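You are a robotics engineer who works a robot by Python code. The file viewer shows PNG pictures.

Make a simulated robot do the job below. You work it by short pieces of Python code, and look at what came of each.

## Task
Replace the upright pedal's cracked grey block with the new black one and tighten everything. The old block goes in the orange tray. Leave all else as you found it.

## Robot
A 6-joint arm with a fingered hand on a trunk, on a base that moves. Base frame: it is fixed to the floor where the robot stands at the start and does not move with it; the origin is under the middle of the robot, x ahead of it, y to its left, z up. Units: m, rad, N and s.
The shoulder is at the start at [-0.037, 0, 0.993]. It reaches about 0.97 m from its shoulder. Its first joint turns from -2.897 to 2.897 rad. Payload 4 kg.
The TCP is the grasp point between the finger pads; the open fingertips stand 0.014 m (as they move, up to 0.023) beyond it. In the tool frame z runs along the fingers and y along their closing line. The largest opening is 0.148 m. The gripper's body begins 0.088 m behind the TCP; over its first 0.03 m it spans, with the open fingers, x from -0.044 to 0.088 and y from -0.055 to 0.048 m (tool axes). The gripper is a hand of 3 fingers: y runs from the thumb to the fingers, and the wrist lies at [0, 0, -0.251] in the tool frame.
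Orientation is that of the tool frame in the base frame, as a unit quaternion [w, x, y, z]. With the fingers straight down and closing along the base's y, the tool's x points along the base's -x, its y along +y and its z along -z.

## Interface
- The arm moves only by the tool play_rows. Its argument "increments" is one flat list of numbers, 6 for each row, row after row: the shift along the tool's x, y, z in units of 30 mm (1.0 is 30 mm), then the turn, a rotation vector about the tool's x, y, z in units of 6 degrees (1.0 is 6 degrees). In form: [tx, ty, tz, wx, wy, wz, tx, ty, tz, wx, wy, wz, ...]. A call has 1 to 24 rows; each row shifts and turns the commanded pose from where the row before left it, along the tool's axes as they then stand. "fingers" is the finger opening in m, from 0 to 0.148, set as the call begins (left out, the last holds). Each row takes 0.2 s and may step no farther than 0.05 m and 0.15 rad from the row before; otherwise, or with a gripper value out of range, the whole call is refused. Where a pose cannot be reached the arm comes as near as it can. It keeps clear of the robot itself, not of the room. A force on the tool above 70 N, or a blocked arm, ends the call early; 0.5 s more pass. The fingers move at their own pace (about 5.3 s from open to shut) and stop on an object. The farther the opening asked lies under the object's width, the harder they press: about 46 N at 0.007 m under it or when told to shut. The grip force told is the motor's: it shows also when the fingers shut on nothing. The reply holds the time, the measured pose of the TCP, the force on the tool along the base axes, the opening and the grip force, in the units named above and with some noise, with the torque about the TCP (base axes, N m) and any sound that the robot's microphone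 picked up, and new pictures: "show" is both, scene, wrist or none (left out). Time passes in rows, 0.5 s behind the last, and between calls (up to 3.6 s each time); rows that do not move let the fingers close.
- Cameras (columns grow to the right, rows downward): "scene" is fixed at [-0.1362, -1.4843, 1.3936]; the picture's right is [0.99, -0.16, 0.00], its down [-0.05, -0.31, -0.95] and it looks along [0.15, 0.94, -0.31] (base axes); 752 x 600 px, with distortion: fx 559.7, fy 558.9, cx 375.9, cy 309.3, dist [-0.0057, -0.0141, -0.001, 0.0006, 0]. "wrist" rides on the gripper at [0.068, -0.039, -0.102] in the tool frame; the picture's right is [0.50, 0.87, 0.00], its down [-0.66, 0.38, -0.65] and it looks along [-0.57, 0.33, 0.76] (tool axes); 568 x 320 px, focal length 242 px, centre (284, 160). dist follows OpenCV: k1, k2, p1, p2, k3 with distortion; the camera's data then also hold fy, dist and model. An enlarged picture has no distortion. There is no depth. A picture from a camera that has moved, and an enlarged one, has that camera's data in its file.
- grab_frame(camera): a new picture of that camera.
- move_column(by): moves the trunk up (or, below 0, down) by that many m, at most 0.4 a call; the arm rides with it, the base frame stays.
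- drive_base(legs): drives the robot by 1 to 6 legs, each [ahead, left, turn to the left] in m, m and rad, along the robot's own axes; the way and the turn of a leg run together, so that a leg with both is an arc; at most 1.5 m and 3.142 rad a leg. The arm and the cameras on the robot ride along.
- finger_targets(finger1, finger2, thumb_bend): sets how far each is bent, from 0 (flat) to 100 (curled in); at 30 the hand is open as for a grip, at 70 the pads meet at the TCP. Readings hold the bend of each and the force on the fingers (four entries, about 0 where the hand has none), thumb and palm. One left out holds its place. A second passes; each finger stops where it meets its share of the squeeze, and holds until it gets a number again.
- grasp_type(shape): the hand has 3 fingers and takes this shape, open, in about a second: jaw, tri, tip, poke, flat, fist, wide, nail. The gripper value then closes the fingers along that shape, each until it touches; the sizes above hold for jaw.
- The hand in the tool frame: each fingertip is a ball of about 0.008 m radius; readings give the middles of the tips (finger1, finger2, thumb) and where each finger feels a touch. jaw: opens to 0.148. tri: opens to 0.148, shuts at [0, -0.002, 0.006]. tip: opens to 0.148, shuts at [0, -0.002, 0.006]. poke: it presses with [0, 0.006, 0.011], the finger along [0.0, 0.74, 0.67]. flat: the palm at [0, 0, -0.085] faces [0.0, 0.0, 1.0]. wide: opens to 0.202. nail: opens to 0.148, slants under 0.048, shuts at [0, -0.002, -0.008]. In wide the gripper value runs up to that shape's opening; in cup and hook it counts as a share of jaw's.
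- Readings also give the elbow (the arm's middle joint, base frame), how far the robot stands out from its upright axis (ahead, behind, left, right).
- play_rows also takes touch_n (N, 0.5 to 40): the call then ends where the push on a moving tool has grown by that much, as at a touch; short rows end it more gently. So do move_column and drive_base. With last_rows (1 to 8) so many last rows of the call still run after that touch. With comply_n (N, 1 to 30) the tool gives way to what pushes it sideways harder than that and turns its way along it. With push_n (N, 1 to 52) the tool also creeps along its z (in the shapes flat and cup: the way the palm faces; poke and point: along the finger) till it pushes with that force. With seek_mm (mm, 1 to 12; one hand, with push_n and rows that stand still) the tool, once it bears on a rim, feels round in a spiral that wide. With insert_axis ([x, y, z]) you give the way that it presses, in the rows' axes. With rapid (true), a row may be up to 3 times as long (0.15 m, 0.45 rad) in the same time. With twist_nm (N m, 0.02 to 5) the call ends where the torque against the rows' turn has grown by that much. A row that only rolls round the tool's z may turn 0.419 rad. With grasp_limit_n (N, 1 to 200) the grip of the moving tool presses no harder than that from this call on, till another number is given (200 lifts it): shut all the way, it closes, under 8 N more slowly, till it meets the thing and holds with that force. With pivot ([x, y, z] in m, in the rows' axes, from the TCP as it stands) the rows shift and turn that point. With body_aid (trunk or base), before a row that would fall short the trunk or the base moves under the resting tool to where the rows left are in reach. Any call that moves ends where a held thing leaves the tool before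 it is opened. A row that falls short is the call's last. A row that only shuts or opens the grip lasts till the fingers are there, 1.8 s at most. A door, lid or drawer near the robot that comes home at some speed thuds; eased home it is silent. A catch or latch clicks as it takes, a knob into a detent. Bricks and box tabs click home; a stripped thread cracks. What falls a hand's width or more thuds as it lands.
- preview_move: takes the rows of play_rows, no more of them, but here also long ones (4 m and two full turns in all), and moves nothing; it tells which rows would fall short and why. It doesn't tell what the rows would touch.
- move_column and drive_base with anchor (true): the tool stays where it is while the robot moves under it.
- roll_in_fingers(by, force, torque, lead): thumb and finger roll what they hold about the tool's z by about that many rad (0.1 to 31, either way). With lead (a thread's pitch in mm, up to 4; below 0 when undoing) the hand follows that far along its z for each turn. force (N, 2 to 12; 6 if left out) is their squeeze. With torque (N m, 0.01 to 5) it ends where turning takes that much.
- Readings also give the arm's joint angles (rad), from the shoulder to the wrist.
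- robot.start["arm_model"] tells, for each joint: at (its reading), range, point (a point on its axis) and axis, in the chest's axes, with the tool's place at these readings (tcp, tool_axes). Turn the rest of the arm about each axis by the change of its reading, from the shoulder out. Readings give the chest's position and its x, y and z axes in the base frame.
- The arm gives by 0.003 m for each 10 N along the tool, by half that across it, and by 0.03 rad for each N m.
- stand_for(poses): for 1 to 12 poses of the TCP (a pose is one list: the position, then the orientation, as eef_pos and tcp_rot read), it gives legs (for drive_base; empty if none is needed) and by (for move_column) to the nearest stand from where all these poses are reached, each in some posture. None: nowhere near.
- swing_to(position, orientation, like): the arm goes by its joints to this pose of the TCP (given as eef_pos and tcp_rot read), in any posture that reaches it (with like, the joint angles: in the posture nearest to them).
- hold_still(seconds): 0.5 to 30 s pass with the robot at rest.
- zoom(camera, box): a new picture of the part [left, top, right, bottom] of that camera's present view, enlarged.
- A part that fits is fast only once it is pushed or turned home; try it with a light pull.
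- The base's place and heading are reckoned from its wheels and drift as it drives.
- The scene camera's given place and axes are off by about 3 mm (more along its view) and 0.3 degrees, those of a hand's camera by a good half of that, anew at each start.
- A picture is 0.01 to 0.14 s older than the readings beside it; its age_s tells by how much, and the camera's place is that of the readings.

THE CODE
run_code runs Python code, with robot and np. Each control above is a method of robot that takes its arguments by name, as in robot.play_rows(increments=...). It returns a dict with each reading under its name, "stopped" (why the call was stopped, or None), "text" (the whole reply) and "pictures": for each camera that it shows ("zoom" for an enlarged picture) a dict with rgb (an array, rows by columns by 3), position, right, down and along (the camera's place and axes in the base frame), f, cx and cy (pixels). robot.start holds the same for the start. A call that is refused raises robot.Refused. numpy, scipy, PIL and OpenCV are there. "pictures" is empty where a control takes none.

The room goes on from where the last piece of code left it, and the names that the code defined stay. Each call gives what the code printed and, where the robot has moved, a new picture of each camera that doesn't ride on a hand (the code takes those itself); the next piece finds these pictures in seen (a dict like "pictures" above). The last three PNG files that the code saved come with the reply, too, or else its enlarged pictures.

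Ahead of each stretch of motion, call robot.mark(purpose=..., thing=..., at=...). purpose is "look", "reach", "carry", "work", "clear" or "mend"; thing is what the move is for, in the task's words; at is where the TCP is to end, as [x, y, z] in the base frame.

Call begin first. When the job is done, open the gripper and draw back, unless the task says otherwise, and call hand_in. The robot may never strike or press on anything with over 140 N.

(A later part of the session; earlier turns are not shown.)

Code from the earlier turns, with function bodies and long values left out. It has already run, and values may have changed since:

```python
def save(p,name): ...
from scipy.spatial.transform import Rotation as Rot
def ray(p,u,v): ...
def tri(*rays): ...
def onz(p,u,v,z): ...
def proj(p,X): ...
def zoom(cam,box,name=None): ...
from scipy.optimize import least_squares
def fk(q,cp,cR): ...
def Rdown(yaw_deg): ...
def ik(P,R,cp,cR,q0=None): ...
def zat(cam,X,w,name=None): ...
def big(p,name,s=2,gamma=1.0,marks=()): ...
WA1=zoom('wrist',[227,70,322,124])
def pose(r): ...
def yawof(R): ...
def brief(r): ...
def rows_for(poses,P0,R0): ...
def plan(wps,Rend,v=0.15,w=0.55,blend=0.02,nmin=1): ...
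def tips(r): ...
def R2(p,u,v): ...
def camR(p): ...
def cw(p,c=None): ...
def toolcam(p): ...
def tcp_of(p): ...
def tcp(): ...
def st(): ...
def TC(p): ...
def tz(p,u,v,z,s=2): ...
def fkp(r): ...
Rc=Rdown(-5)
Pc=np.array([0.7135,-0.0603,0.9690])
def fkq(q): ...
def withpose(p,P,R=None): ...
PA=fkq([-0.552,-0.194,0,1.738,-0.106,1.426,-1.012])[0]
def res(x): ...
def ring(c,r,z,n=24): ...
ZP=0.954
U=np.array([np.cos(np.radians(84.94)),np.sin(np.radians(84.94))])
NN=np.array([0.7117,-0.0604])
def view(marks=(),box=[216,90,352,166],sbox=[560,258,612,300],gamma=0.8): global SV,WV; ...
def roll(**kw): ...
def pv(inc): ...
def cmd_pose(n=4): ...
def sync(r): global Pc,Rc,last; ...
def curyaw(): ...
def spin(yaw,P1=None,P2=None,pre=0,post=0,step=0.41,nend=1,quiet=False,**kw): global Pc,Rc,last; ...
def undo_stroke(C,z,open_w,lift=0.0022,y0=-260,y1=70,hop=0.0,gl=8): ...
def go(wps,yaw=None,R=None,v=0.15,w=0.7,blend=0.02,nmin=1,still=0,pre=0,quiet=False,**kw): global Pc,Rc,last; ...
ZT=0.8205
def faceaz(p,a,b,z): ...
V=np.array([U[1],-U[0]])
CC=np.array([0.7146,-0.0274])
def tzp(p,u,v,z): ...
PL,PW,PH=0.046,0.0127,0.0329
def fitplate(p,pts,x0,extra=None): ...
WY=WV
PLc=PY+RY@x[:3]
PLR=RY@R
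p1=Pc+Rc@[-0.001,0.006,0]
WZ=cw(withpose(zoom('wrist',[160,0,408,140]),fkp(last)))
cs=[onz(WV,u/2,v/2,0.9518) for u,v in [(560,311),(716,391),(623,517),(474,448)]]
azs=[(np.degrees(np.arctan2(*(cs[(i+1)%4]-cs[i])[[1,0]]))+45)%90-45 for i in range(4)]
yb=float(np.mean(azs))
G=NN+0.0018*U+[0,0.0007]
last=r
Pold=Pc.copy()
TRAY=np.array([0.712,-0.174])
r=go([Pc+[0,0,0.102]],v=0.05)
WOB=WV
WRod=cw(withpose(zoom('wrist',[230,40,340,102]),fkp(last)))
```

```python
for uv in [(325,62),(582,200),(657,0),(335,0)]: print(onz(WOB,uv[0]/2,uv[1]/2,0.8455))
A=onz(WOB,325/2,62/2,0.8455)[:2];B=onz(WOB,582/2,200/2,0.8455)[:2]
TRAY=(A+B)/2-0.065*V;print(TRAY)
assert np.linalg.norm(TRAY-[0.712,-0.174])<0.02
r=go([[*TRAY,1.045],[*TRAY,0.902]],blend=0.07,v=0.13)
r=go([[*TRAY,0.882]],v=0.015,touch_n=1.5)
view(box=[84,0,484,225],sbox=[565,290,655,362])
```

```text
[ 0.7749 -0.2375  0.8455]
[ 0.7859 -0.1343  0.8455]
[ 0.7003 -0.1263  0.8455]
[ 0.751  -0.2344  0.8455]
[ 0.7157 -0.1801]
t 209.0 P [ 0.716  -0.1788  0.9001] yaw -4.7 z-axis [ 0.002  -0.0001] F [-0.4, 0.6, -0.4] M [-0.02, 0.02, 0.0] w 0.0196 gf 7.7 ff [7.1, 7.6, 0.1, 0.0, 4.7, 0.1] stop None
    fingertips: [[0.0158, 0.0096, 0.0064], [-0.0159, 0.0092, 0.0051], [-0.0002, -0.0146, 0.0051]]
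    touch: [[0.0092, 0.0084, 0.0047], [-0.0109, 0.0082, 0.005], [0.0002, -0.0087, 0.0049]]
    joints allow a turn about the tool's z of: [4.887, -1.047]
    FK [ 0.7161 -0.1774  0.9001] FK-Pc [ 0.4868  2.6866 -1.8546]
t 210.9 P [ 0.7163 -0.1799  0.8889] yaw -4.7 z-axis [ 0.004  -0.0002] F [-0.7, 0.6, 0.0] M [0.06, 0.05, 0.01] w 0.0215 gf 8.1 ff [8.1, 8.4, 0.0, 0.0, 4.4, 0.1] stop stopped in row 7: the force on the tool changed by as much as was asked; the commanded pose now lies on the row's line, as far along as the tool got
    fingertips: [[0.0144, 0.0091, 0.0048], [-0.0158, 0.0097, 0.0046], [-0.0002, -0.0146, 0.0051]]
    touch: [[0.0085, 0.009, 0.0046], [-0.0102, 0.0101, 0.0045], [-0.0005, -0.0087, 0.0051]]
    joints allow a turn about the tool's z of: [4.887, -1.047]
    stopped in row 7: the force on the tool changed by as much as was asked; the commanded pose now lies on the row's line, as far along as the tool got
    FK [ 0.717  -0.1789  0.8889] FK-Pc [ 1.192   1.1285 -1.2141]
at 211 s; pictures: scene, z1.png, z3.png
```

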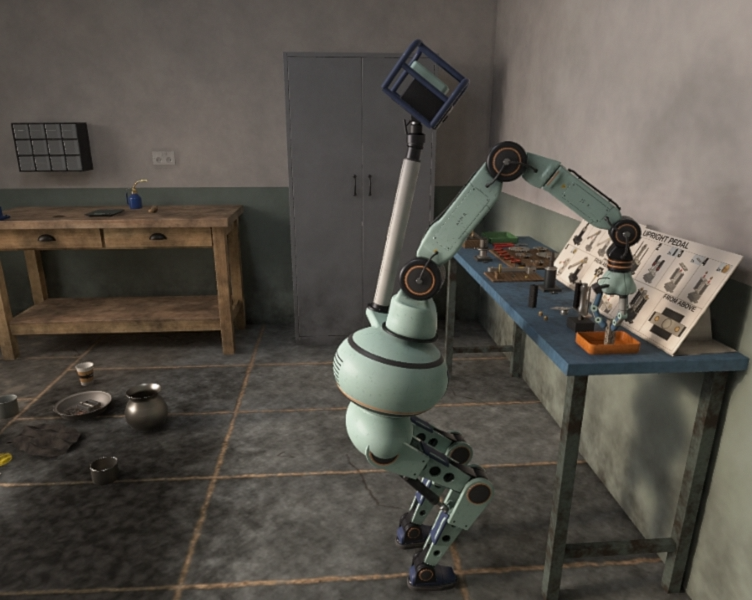

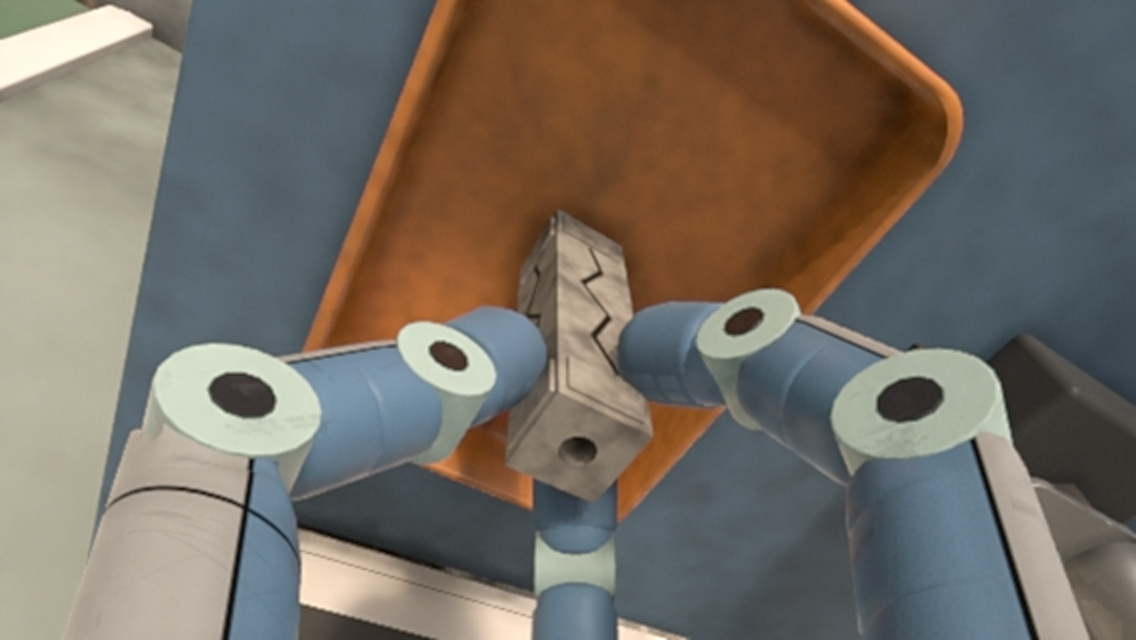

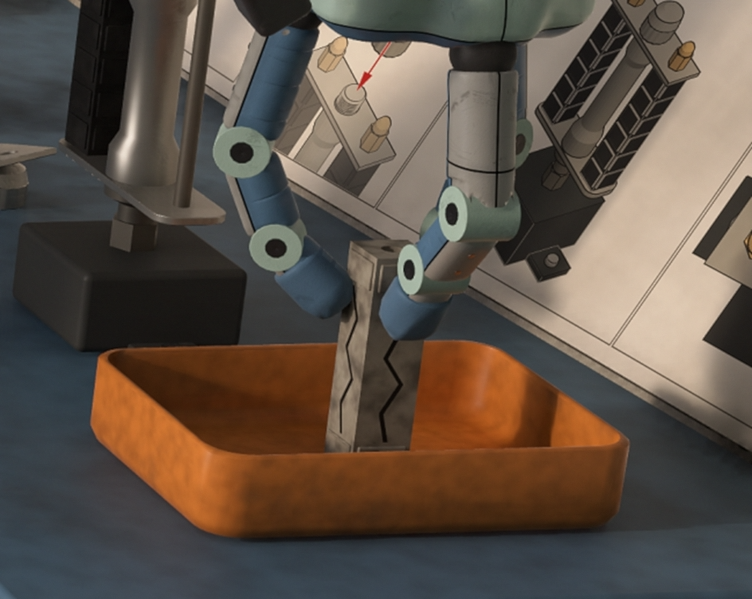

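```python
a1=cw(withpose(WA1,PA));ZB=ZT+0.0755
cs=[onz(a1,u/2,v/2,ZB) for u,v in [(483,370),(643,380),(633,521),(479,511)]];NB=np.mean(cs,0)[:2]
yb=float(np.mean([(np.degrees(np.arctan2(*(cs[(i+1)%4]-cs[i])[[1,0]]))+45)%90-45 for i in range(4)]));print(NB,yb)
robot.mark(purpose='clear',thing="cracked grey block",at=[*TRAY,0.93])
go([[Pc[0],Pc[1],0.93]],pre=3,v=0.08,fingers=0.044,quiet=True)
robot.mark(purpose='reach',thing="new black block",at=[*NB,0.887])
go([[0.712,-0.172,1.005],[NB[0],NB[1],1.005],[*NB,0.925]],yaw=yb,blend=0.06,v=0.2)
view(box=[184,50,384,163],sbox=[510,250,650,362],marks=ring(NB,0.0035,ZB,8))
```

```text
[0.6652 0.1974] 25.888313200010042
t 217.3 P [0.6641 0.1981 0.9245] yaw 26.0 z-axis [0.0019 0.0005] F [0.4, -1.1, 0.7] M [0.01, 0.0, -0.01] w 0.0442 gf 0.0 ff [0.1, 0.0, 0.0, 0.1, 0.1, 0.0] stop None
    fingertips: [[0.0265, 0.0147, 0.0061], [-0.0259, 0.0151, 0.0048], [0.0002, -0.0306, 0.0059]]
    joints allow a turn about the tool's z of: [4.363, -1.396]
    FK [0.666  0.1985 0.9255] FK-Pc [0.769  1.0539 0.468 ]
at 217 s; pictures: scene, z1.png, z3.png
```

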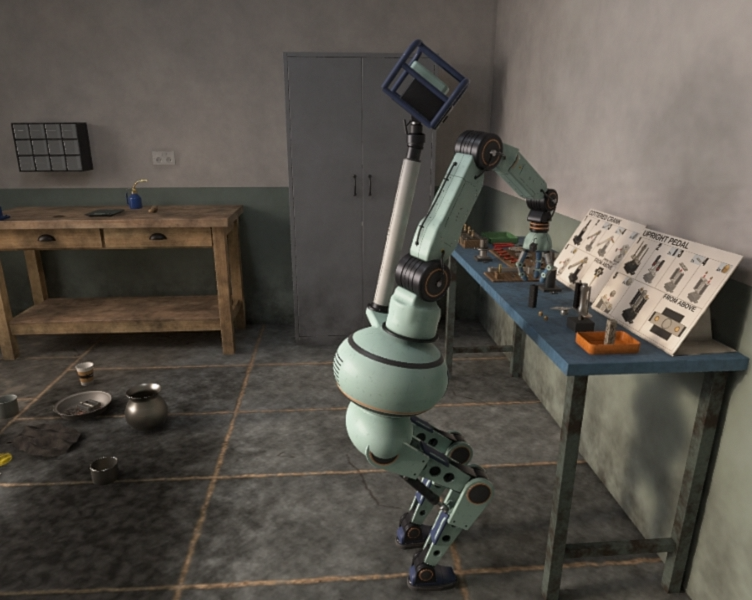

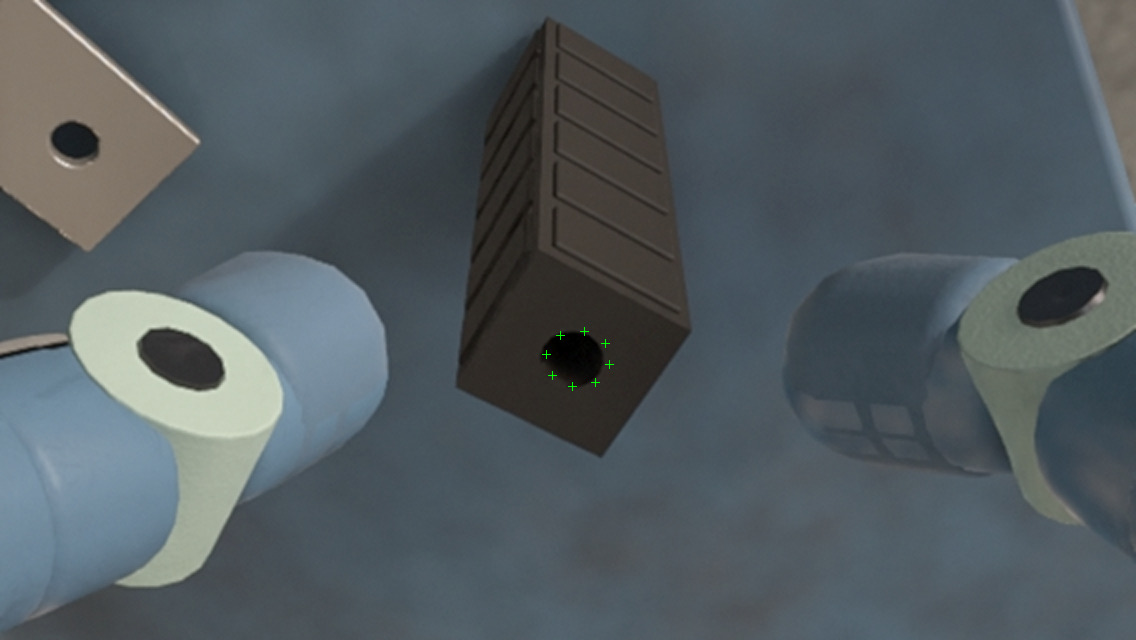

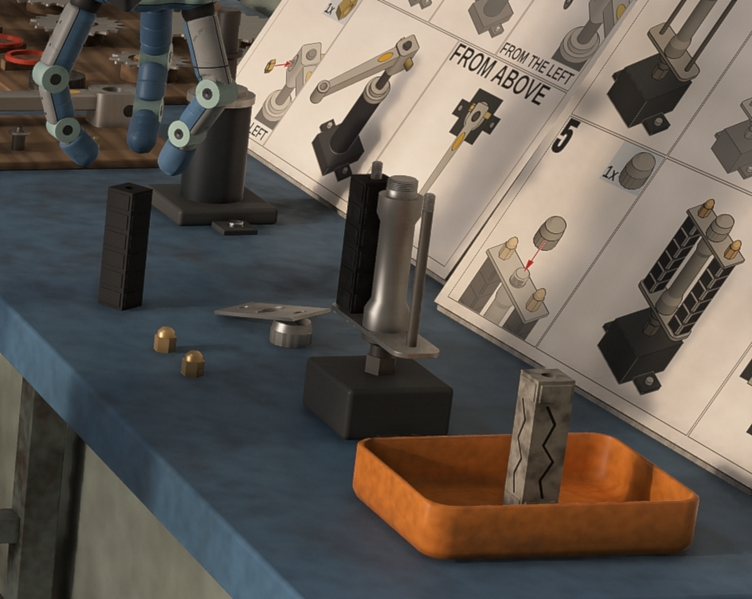

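```python
cs=[onz(WV,u/2,v/2,ZB) for u,v in [(538,250),(691,330),(602,458),(456,386)]];NB2=np.mean(cs,0)[:2]
yb=float(np.mean([(np.degrees(np.arctan2(*(cs[(i+1)%4]-cs[i])[[1,0]]))+45)%90-45 for i in range(4)]));print(NB2,yb,[np.linalg.norm(cs[(i+1)%4]-cs[i]) for i in range(4)])
print(onz(WV,548/2,17/2,ZT),cs[0],onz(WV,657/2,80/2,ZT),cs[1])
G=NB2-[0.0003,0.0006]+0.0004*Rdown(yb)[:2,1]
r=go([[*G,0.887]],yaw=yb,v=0.045,fingers=0.036)
r=robot.play_rows(increments=[0.0]*6*2,fingers=0.0,grasp_limit_n=9);last=r;brief(r)
view(box=[184,50,384,213],sbox=[505,260,565,318],gamma=0.6)
```

```text
[0.6658 0.1971] 25.918660539025627 [np.float64(0.018789991776021853), np.float64(0.018964522137909213), np.float64(0.01897733071376361), np.float64(0.018663558026337894)]
[0.6613 0.1848 0.8205] [0.6615 0.1845 0.896 ] [0.653  0.2014 0.8205] [0.6532 0.2014 0.896 ]
t 219.0 P [0.6651 0.1977 0.8879] yaw 26.0 z-axis [0.0019 0.0005] F [0.5, -0.2, -0.1] M [0.02, 0.0, 0.0] w 0.0362 gf 0.1 ff [0.1, 0.0, 0.0, 0.1, 0.1, 0.0] stop None
    fingertips: [[0.0219, 0.0123, 0.0059], [-0.022, 0.0128, 0.0064], [0.0001, -0.0259, 0.006]]
    joints allow a turn about the tool's z of: [4.363, -1.396]
    FK [0.6654 0.1974 0.8863] FK-Pc [ 0.093   0.5425 -0.7005]
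t 220.3 P [0.665  0.1977 0.8883] yaw 26.0 z-axis [0.0039 0.0009] F [-1.2, -0.6, 0.1] M [-0.02, 0.02, -0.01] w 0.0211 gf 9.0 ff [6.8, 6.7, 0.1, 0.0, 6.7, 0.1] stop None
    mean force: [-0.06, 0.16, -0.02]
    fingertips: [[0.0158, 0.0096, 0.0051], [-0.016, 0.0075, 0.0053], [0.0001, -0.0156, 0.0046]]
    touch: [[0.0094, 0.0094, 0.0047], [-0.0104, 0.0083, 0.0047], [0.0002, -0.0089, 0.0052]]
    joints allow a turn about the tool's z of: [4.363, -1.396]
at 220 s; pictures: scene, z1.png, z3.png
```

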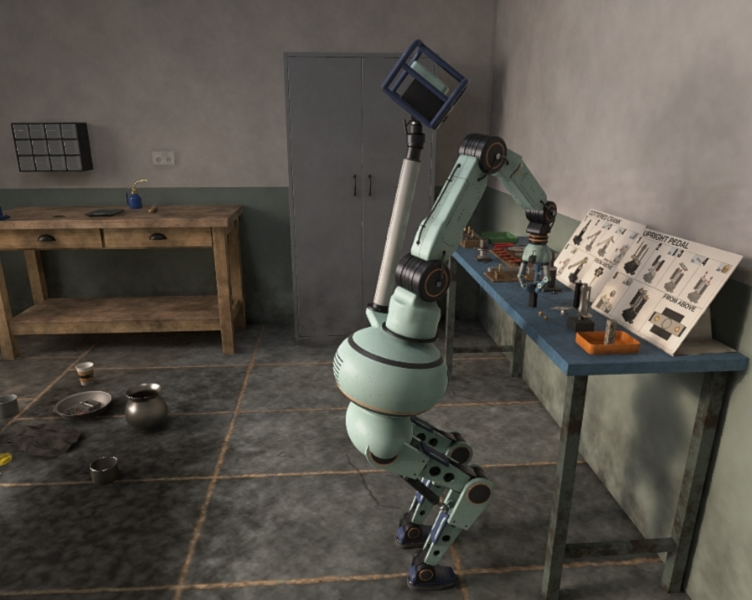

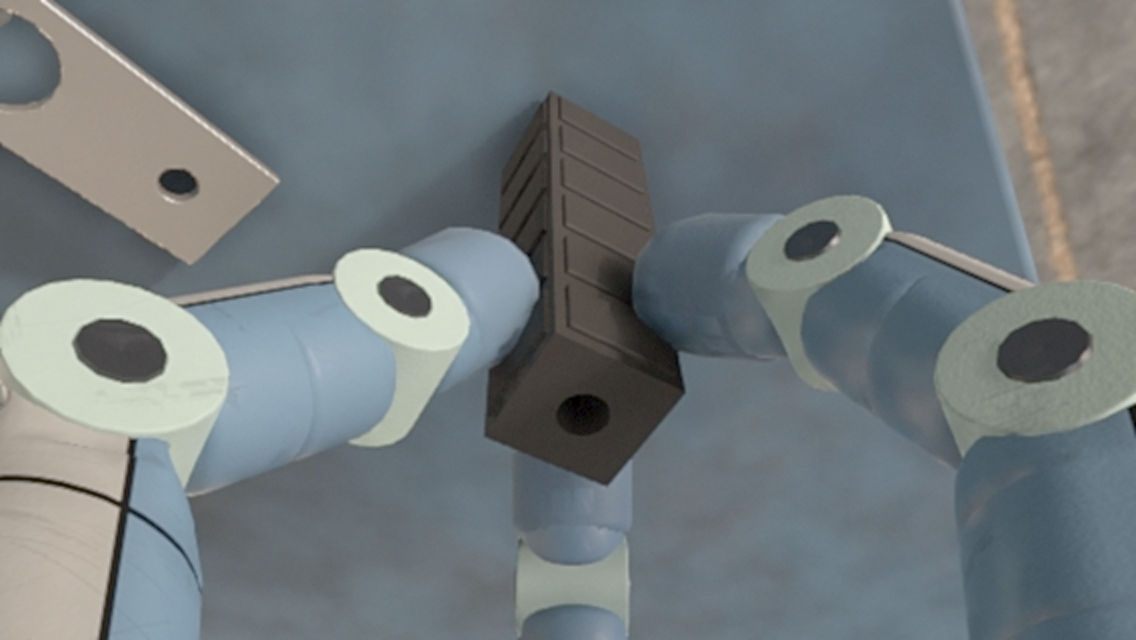

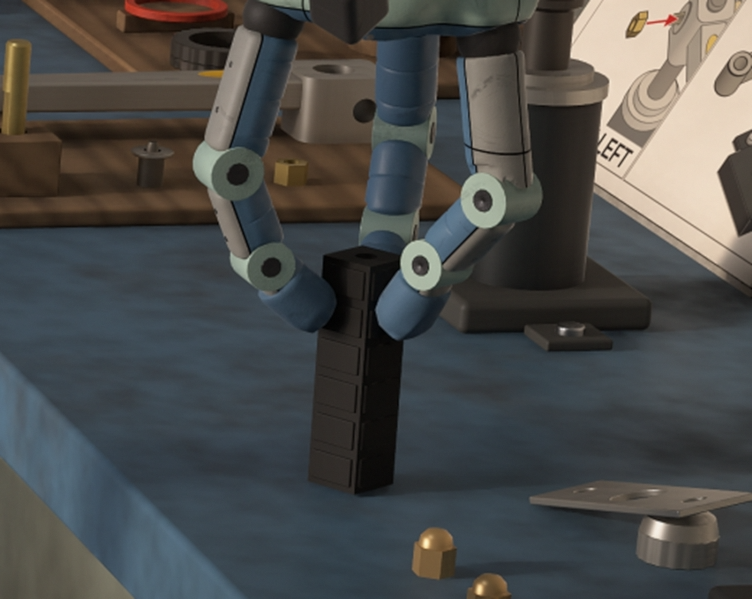

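```python
robot.mark(purpose='carry',thing="new black block",at=[*NN,0.943])
r=go([[Pc[0],Pc[1],1.055],[*NN,1.058],[*NN,1.036]],yaw=-5.06,blend=0.08,v=0.14)
view(box=[204,45,364,205],sbox=[565,245,615,295],gamma=0.6,marks=ring(CC,0.0066,ZP+0.007,12))
WI=cw(withpose(zoom('wrist',[240,45,340,101]),fkp(last)));big(WI,'z2.png',gamma=0.6,marks=ring(NN,0.0018,ZP+0.008,8)+ring(CC,0.0066,ZP+0.007,12))
```

```text
t 224.6 P [ 0.7112 -0.0594  1.0357] yaw -4.7 z-axis [-0.002   0.0001] F [0.9, -0.5, 0.0] M [0.0, -0.02, 0.03] w 0.0207 gf 9.4 ff [8.2, 7.5, 0.0, 0.1, 5.4, 0.1] stop None
    fingertips: [[0.0158, 0.0096, 0.0051], [-0.0151, 0.0091, 0.0054], [0.0001, -0.0156, 0.0046]]
    touch: [[0.0091, 0.0089, 0.0046], [-0.0093, 0.0092, 0.0054], [0.0005, -0.0092, 0.005]]
    joints allow a turn about the tool's z of: [4.538, -1.222]
    FK [ 0.712  -0.0593  1.0348] FK-Pc [ 0.2683  1.134  -1.1908]
at 225 s; pictures: scene, z1.png, z3.png, z2.png
```

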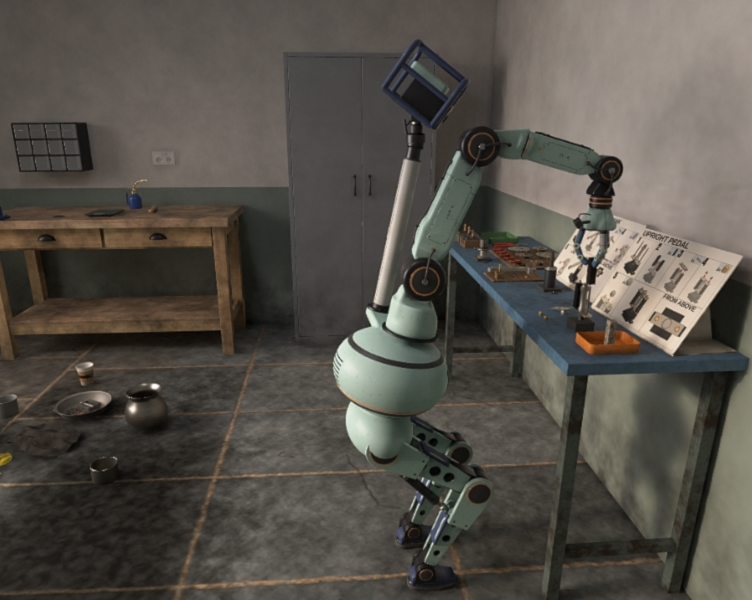

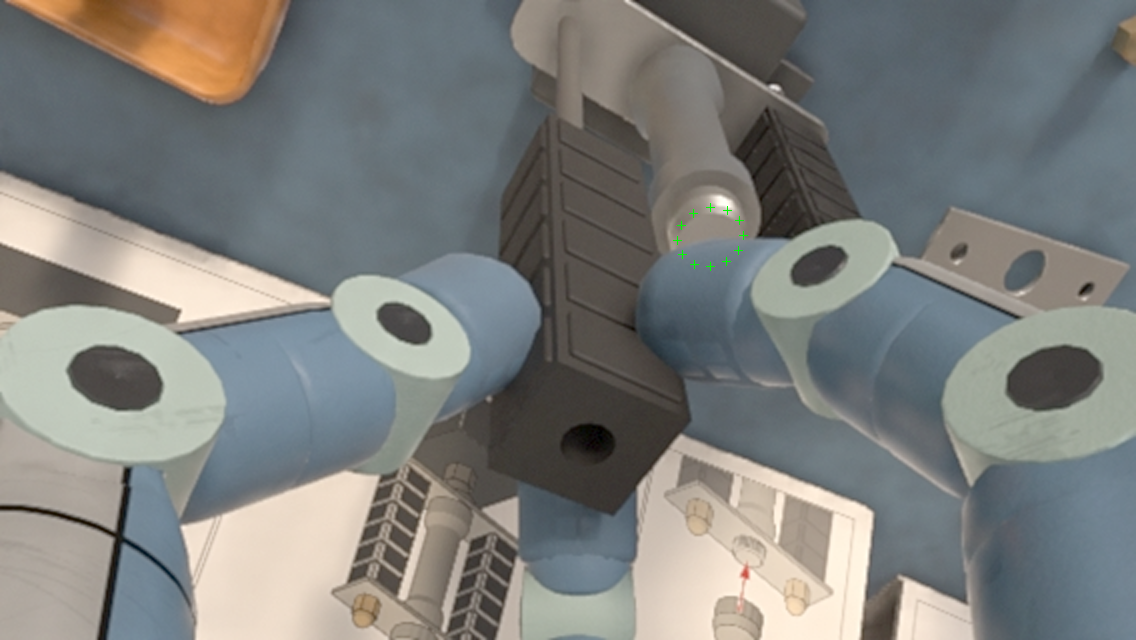

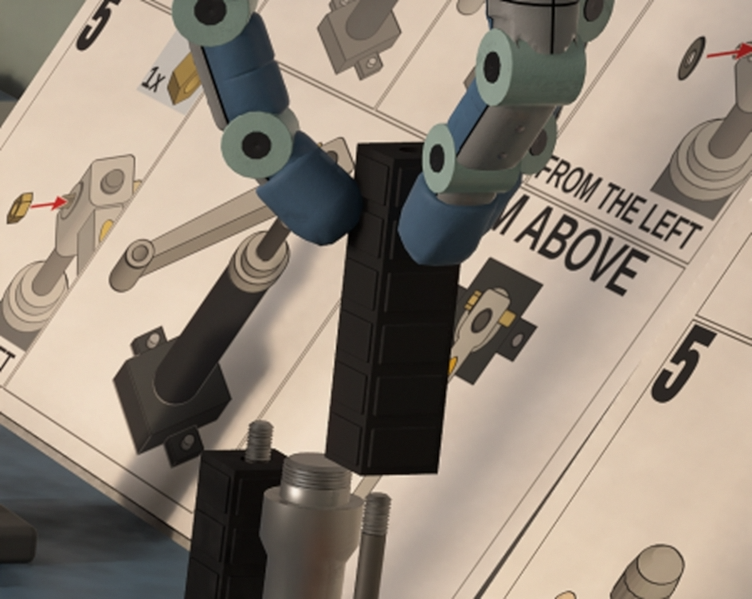

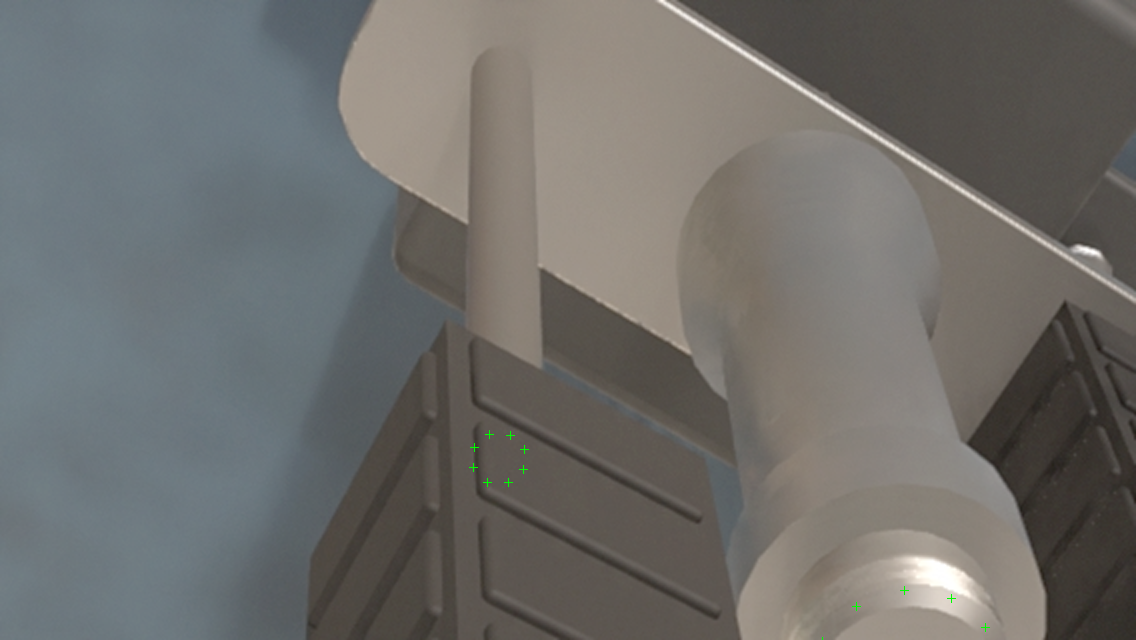

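```python
SI=zoom('scene',[576,274,604,296]);big(SI,'z3.png',s=1.4,gamma=0.6)
zb=fkp(last)[2]-0.0663
cs=[onz(WI,u/2,v/2,zb) for u,v in [(447,322),(706,452),(310,558)]];print(cs,np.linalg.norm(cs[1]-cs[0]),np.linalg.norm(cs[2]-cs[0]))
bc=(cs[1]+cs[2])/2;print('bottom centre',bc,np.degrees(np.arctan2(*(cs[1]-cs[0])[[1,0]])),np.degrees(np.arctan2(*(cs[2]-cs[0])[[1,0]])))
print('top centre',onz(WV,587/2,444/2,zb+0.0755))
print('rod base',onz(WI,502/2,77/2,0.8763),'stub',onz(WV,711/2,243/2,ZP+0.007),CC,NN)
print(proj(WI,[bc[0],bc[1],0.94])*2)
```

```text
[array([ 0.7025, -0.0683,  0.9685]), array([ 0.7031, -0.0498,  0.9685]), array([ 0.7206, -0.07  ,  0.9685])] 0.01852700216995299 0.018156107619418726
bottom centre [ 0.7119 -0.0599  0.9685] 88.02143231431882 -5.41213289553458
top centre [ 0.7122 -0.0578  1.044 ]
rod base [ 0.7127 -0.0593  0.8763] stub [ 0.7156 -0.0266  0.961 ] [ 0.7146 -0.0274] [ 0.7117 -0.0604]
[503.4688 336.8247]
at 225 s; pictures: z3.png
```

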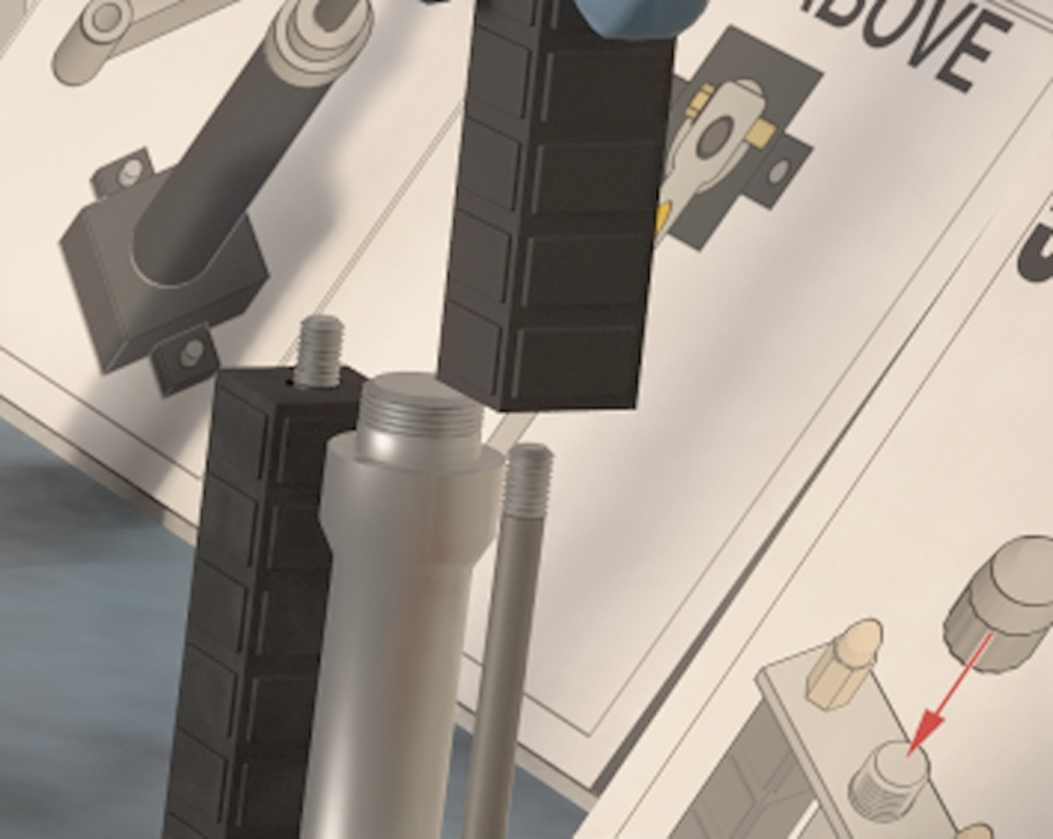

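```python
r=go([[NN[0]+0.0002,NN[1]+0.0005,1.031],[NN[0]+0.0002,NN[1]+0.0005,1.012]],v=0.018,touch_n=3)
view(box=[204,45,364,205],sbox=[565,255,615,305],gamma=0.6)
```

```text
t 226.6 P [ 0.7107 -0.0601  1.0125] yaw -4.7 z-axis [-0.004   0.0002] F [0.0, 0.5, -0.2] M [-0.01, 0.01, 0.01] w 0.0195 gf 9.0 ff [8.4, 7.7, 0.0, 0.1, 5.4, 0.0] stop None
    fingertips: [[0.0158, 0.0096, 0.0051], [-0.0151, 0.0091, 0.0054], [0.0001, -0.0156, 0.0046]]
    touch: [[0.0097, 0.0087, 0.0049], [-0.0102, 0.009, 0.005], [-0.0009, -0.009, 0.0047]]
    joints allow a turn about the tool's z of: [4.538, -1.222]
    FK [ 0.7117 -0.0597  1.0112] FK-Pc [-0.1969  0.245  -0.8217]
at 227 s; pictures: scene, z1.png, z3.png
```

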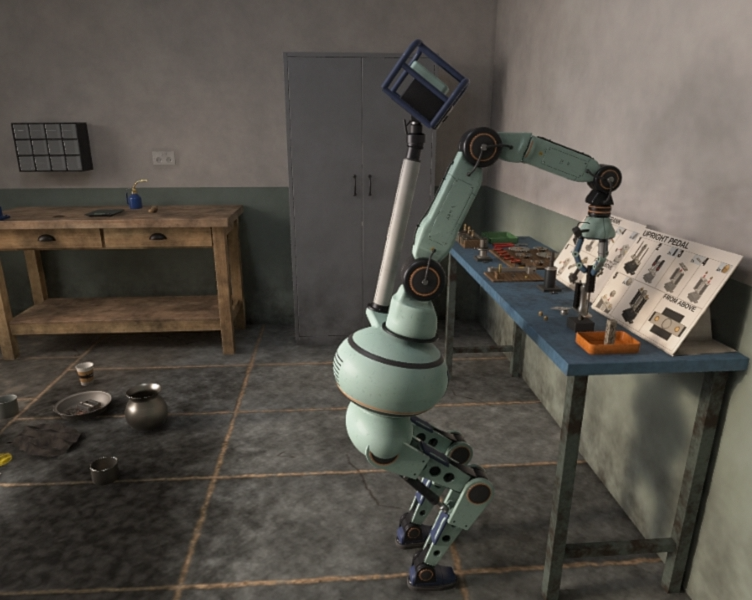

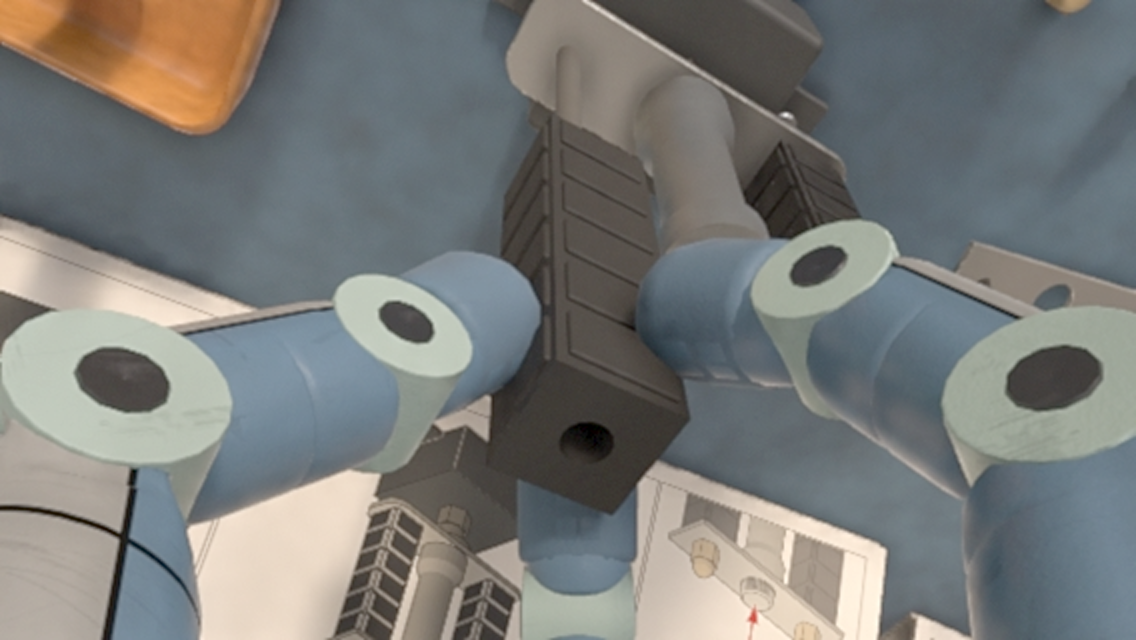

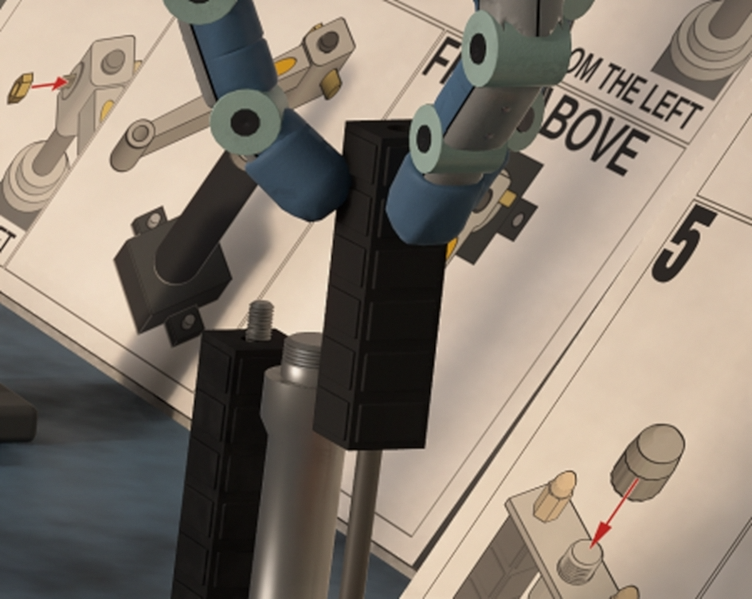

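```python
r=go([[NN[0]+0.0002,NN[1]-0.0003,0.99],[NN[0]+0.0002,NN[1]-0.0003,0.937]],v=0.025,touch_n=4)
view(box=[204,55,364,215],sbox=[560,265,615,325],gamma=0.6)
```

```text
t 230.9 P [ 0.7124 -0.0596  0.9428] yaw -4.7 z-axis [-0.002   0.0001] F [0.0, 0.2, 0.3] M [-0.04, 0.0, 0.0] w 0.0195 gf 8.7 ff [8.7, 8.5, 0.0, 0.0, 5.0, 0.0] stop stopped in row 19: the force on the tool changed by as much as was asked; the commanded pose now lies on the row's line, as far along as the tool got
    fingertips: [[0.0158, 0.0096, 0.0051], [-0.0151, 0.0091, 0.0054], [0.0001, -0.0156, 0.0046]]
    touch: [[0.0099, 0.0084, 0.0054], [-0.0104, 0.0089, 0.005], [0.0003, -0.0088, 0.0044]]
    joints allow a turn about the tool's z of: [4.538, -1.222]
    stopped in row 19: the force on the tool changed by as much as was asked; the commanded pose now lies on the row's line, as far along as the tool got
    FK [ 0.7122 -0.0601  0.9417] FK-Pc [ 0.2883  0.604  -0.2762]
at 231 s; pictures: scene, z1.png, z3.png
```

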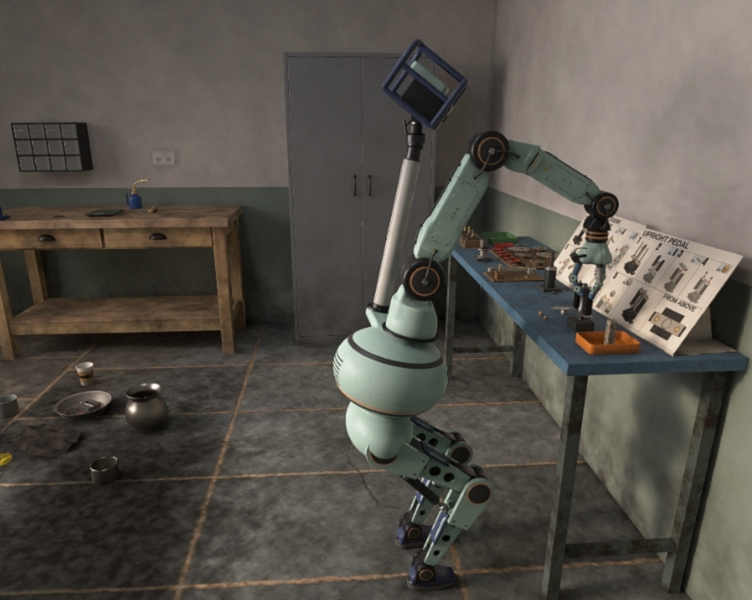

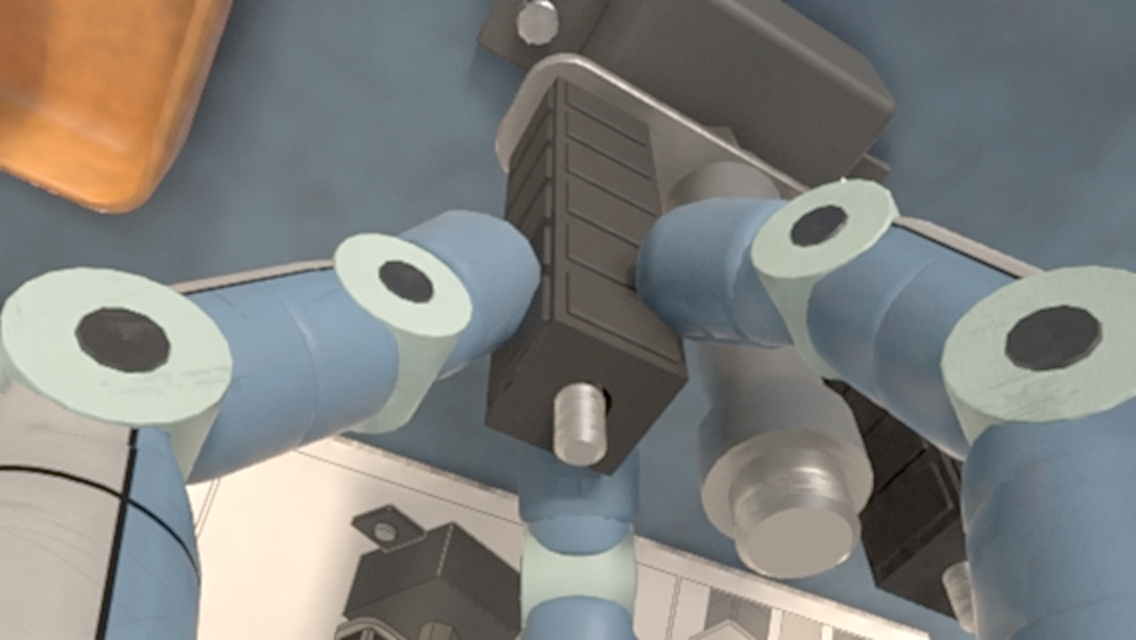

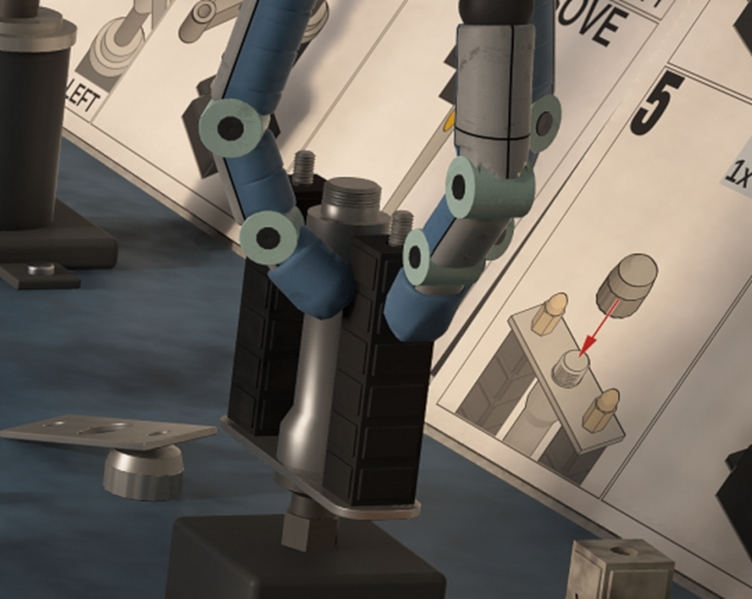

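```python
PM={'FL':[PL,-PW,0],'FR':[PL,PW,0],'NL':[-PL,-PW,0],'NR':[-PL,PW,0],'HF':[PH,0,0],'HN':[-PH,0,0],'HC':[0,0,0]}
def fitmulti(views,c0,R0,table=False):
    def f(x):
        R=R0@Rot.from_rotvec(x[3:6]).as_matrix();out=[]
        for i,(p,pts) in enumerate(views):
            off=x[6+3*i:9+3*i];out+=list(off/0.0006)
            for k,uv in pts.items(): out+=list((proj(p,x[:3]+off+R@np.array(PM[k]))*2-np.array(uv))/1.5)
        if table: out.append(((x[:3]+R@[PL,-PW,0.002])[2]-ZT)/0.0004)
        return out
    s=least_squares(f,np.r_[c0,np.zeros(3+3*len(views))],x_scale=1e-3)
    return s.x[:3],R0@Rot.from_rotvec(s.x[3:6]).as_matrix(),s.cost,s.x[6:]
VW=[(WY,{'FL':(614,9),'FR':(756,76),'NL':(441,477),'NR':(555,515),'HF':(654,121),'HN':(517,447),'HC':(579,299)}),
    (WZ,{'FR':(792,7),'NL':(369,584),'HF':(656,68),'HN':(477,540),'HC':(559,322)})]
PLc,PLR,c,o=fitmulti(VW,PLc,PLR,True);print(PLc,PLR,c,o)
GOFF=np.array([-0.012,0.0062,0.001-0.0060])
GP=PLc+PLR@GOFF;print(GP)
robot.mark(purpose='clear',thing="new black block",at=[*NN,0.992])
go([[Pc[0],Pc[1],0.992]],pre=3,v=0.09,fingers=0.036,quiet=True)
view(box=[204,45,384,146],sbox=None,gamma=0.6);big(WV,'z2.png',gamma=0.6)
robot.mark(purpose='reach',thing="end plate",at=[float(x) for x in GP])
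go([[0.722,0.14,0.998],GP-PLR[:,2]*0.07,GP-PLR[:,2]*0.028],R=PLR,blend=0.06,v=0.14,fingers=0.061)
view(box=[160,0,408,150],sbox=[530,275,600,335],marks=[PLc+PLR@np.array(v) for v in PM.values()])
```

```text
[0.7302 0.1256 0.8354] [[-0.0304  0.9946  0.0994]
 [ 0.9631  0.0558 -0.2634]
 [-0.2675  0.0877 -0.9596]] 17.607911456824336 [ 0.0001 -0.0003 -0.0006 -0.0001  0.0003 -0.0004]
[0.7362 0.1157 0.8439]
t 236.9 P [0.7328 0.1255 0.8704] yaw -88.3 z-axis [ 0.1022 -0.2596] F [1.0, -0.7, 1.5] M [-0.05, -0.03, 0.0] w 0.0619 gf 0.0 ff [0.0, 0.0, 0.0, 0.0, 0.1, 0.0] stop None
    fingertips: [[0.0327, 0.0188, 0.0063], [-0.0346, 0.0187, 0.0057], [-0.0006, -0.038, 0.0056]]
    joints allow a turn about the tool's z of: [2.269, -3.665]
    FK [0.7327 0.1257 0.87  ] FK-Pc [-0.7252  2.5568 -0.8494]
at 237 s; pictures: scene, z2.png, z1.png, z3.png
```

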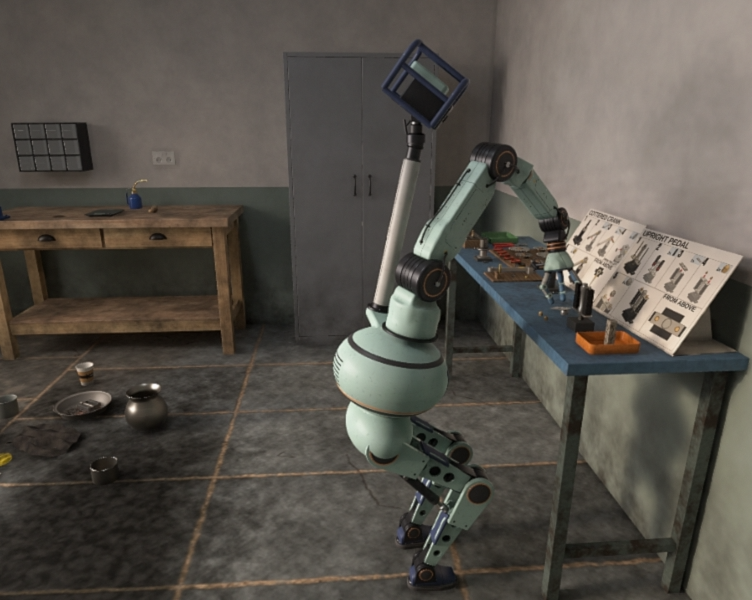

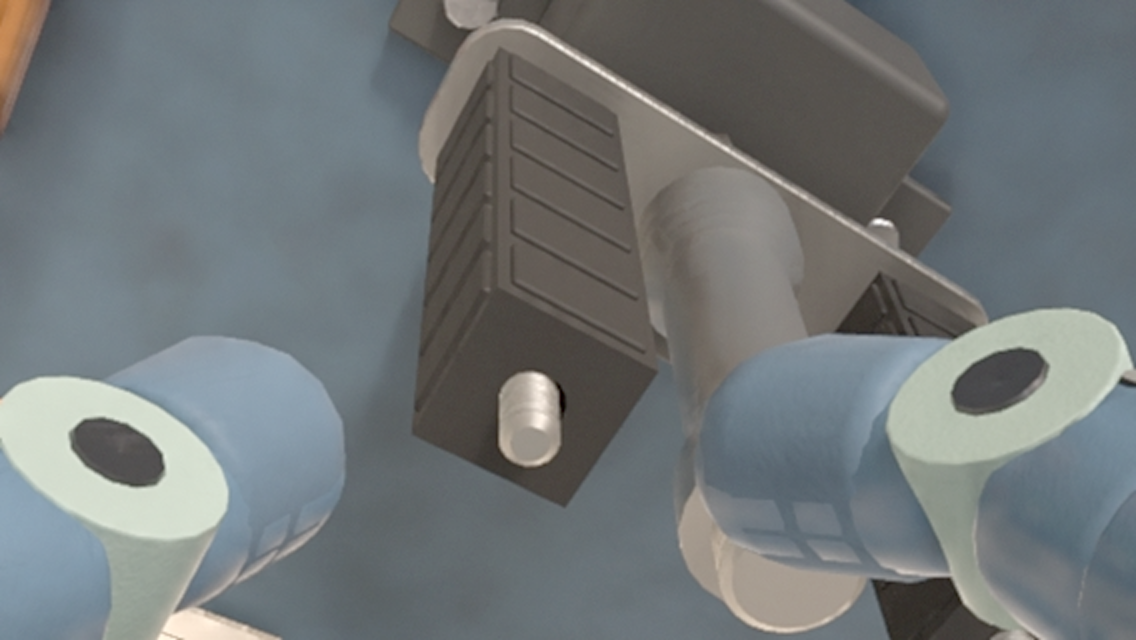

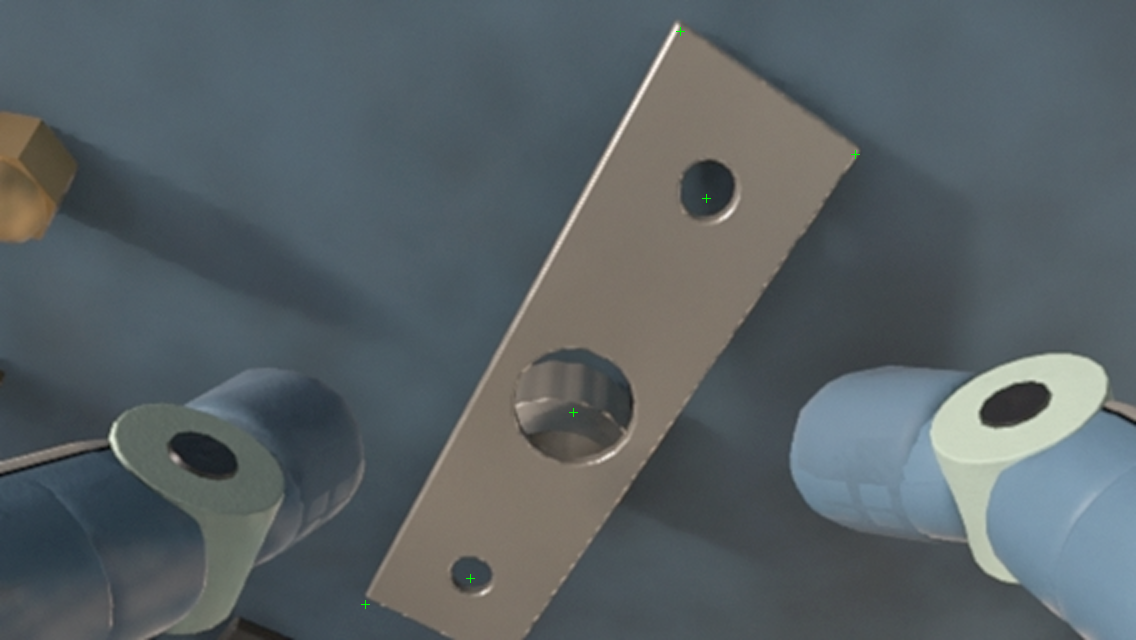

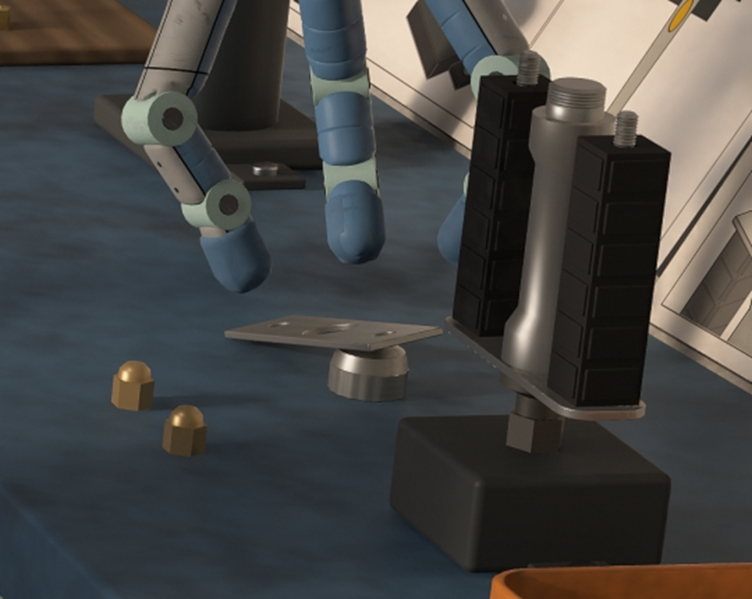

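```python
ref=cw(toolcam(zoom('wrist',[150,40,418,220])))
xr,e=fitplate(ref,{'FL':(628,21),'FR':(798,127),'NL':(353,495),'NR':(483,541)},[0,0,0.005,0,0,0]);print('ref grip',xr[:3]*1000,np.degrees(xr[3:]),e)
x2,e=fitplate(ref,{'FL':(628,21),'FR':(801,133),'NL':(352,491),'NR':(482,547),'HF':(659,165),'HN':(446,479)},[0,0,0.005,0,0,0]);print('ref carried',x2[:3]*1000,np.degrees(x2[3:]),e)
pts={'FL':(679,24),'FR':(860,152),'NL':(366,597),'HF':(709,191),'HN':(472,576),'HC':(574,406)}
x,e=fitplate(cw(toolcam(WV)),pts,[0.01,0,0.03,0,0,0]);print('now',x[:3]*1000,np.degrees(x[3:]),e)
VW.append((WV,pts));PLc,PLR,c,o=fitmulti(VW,PLc,PLR,True);print(PLc,PLR,c,o)
GP=PLc+PLR@GOFF;print(GP,PLR.T@(PLc-fkp(last))*1000)
r=go([GP+[0,-0.0005,0.0003]],R=PLR,v=0.025,touch_n=2)
view(box=[150,20,418,220],sbox=[540,290,590,330],marks=[PLc+PLR@np.array(v) for v in PM.values()])
```

```text
ref grip [-1.6125 -5.6618  4.7745] [ 0.2631  0.9851 -0.3921] 1.0190844370206946
ref carried [-1.5251 -5.806   3.9909] [-4.4347  1.1329 -0.1643] 2.2190701550292715
now [ 9.7022 -5.7508 33.188 ] [-6.996  -0.7406 -0.0556] 2.156976400162762
[0.7301 0.1258 0.8354] [[-0.0316  0.9903  0.1351]
 [ 0.9647  0.0656 -0.2549]
 [-0.2613  0.1223 -0.9575]] 26.88621606704671 [ 0.0001 -0.0005 -0.0005  0.      0.0001 -0.0004 -0.0001  0.0004 -0.0003]
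[0.736  0.1159 0.8441] [ 9.2298 -6.8072 32.6567]
t 238.9 P [0.7356 0.1162 0.8448] yaw -88.1 z-axis [ 0.1323 -0.2542] F [-0.3, 0.0, -0.6] M [-0.01, 0.0, 0.02] w 0.0619 gf 0.0 ff [0.1, 0.1, 0.0, 0.1, 0.0, 0.0] stop None
    fingertips: [[0.0327, 0.0188, 0.0063], [-0.0346, 0.0187, 0.0057], [-0.0006, -0.038, 0.0056]]
    joints allow a turn about the tool's z of: [2.269, -3.665]
    FK [0.7348 0.116  0.844 ] FK-Pc [-1.1862  0.5606 -0.4667]
at 239 s; pictures: scene, z1.png, z3.png
```

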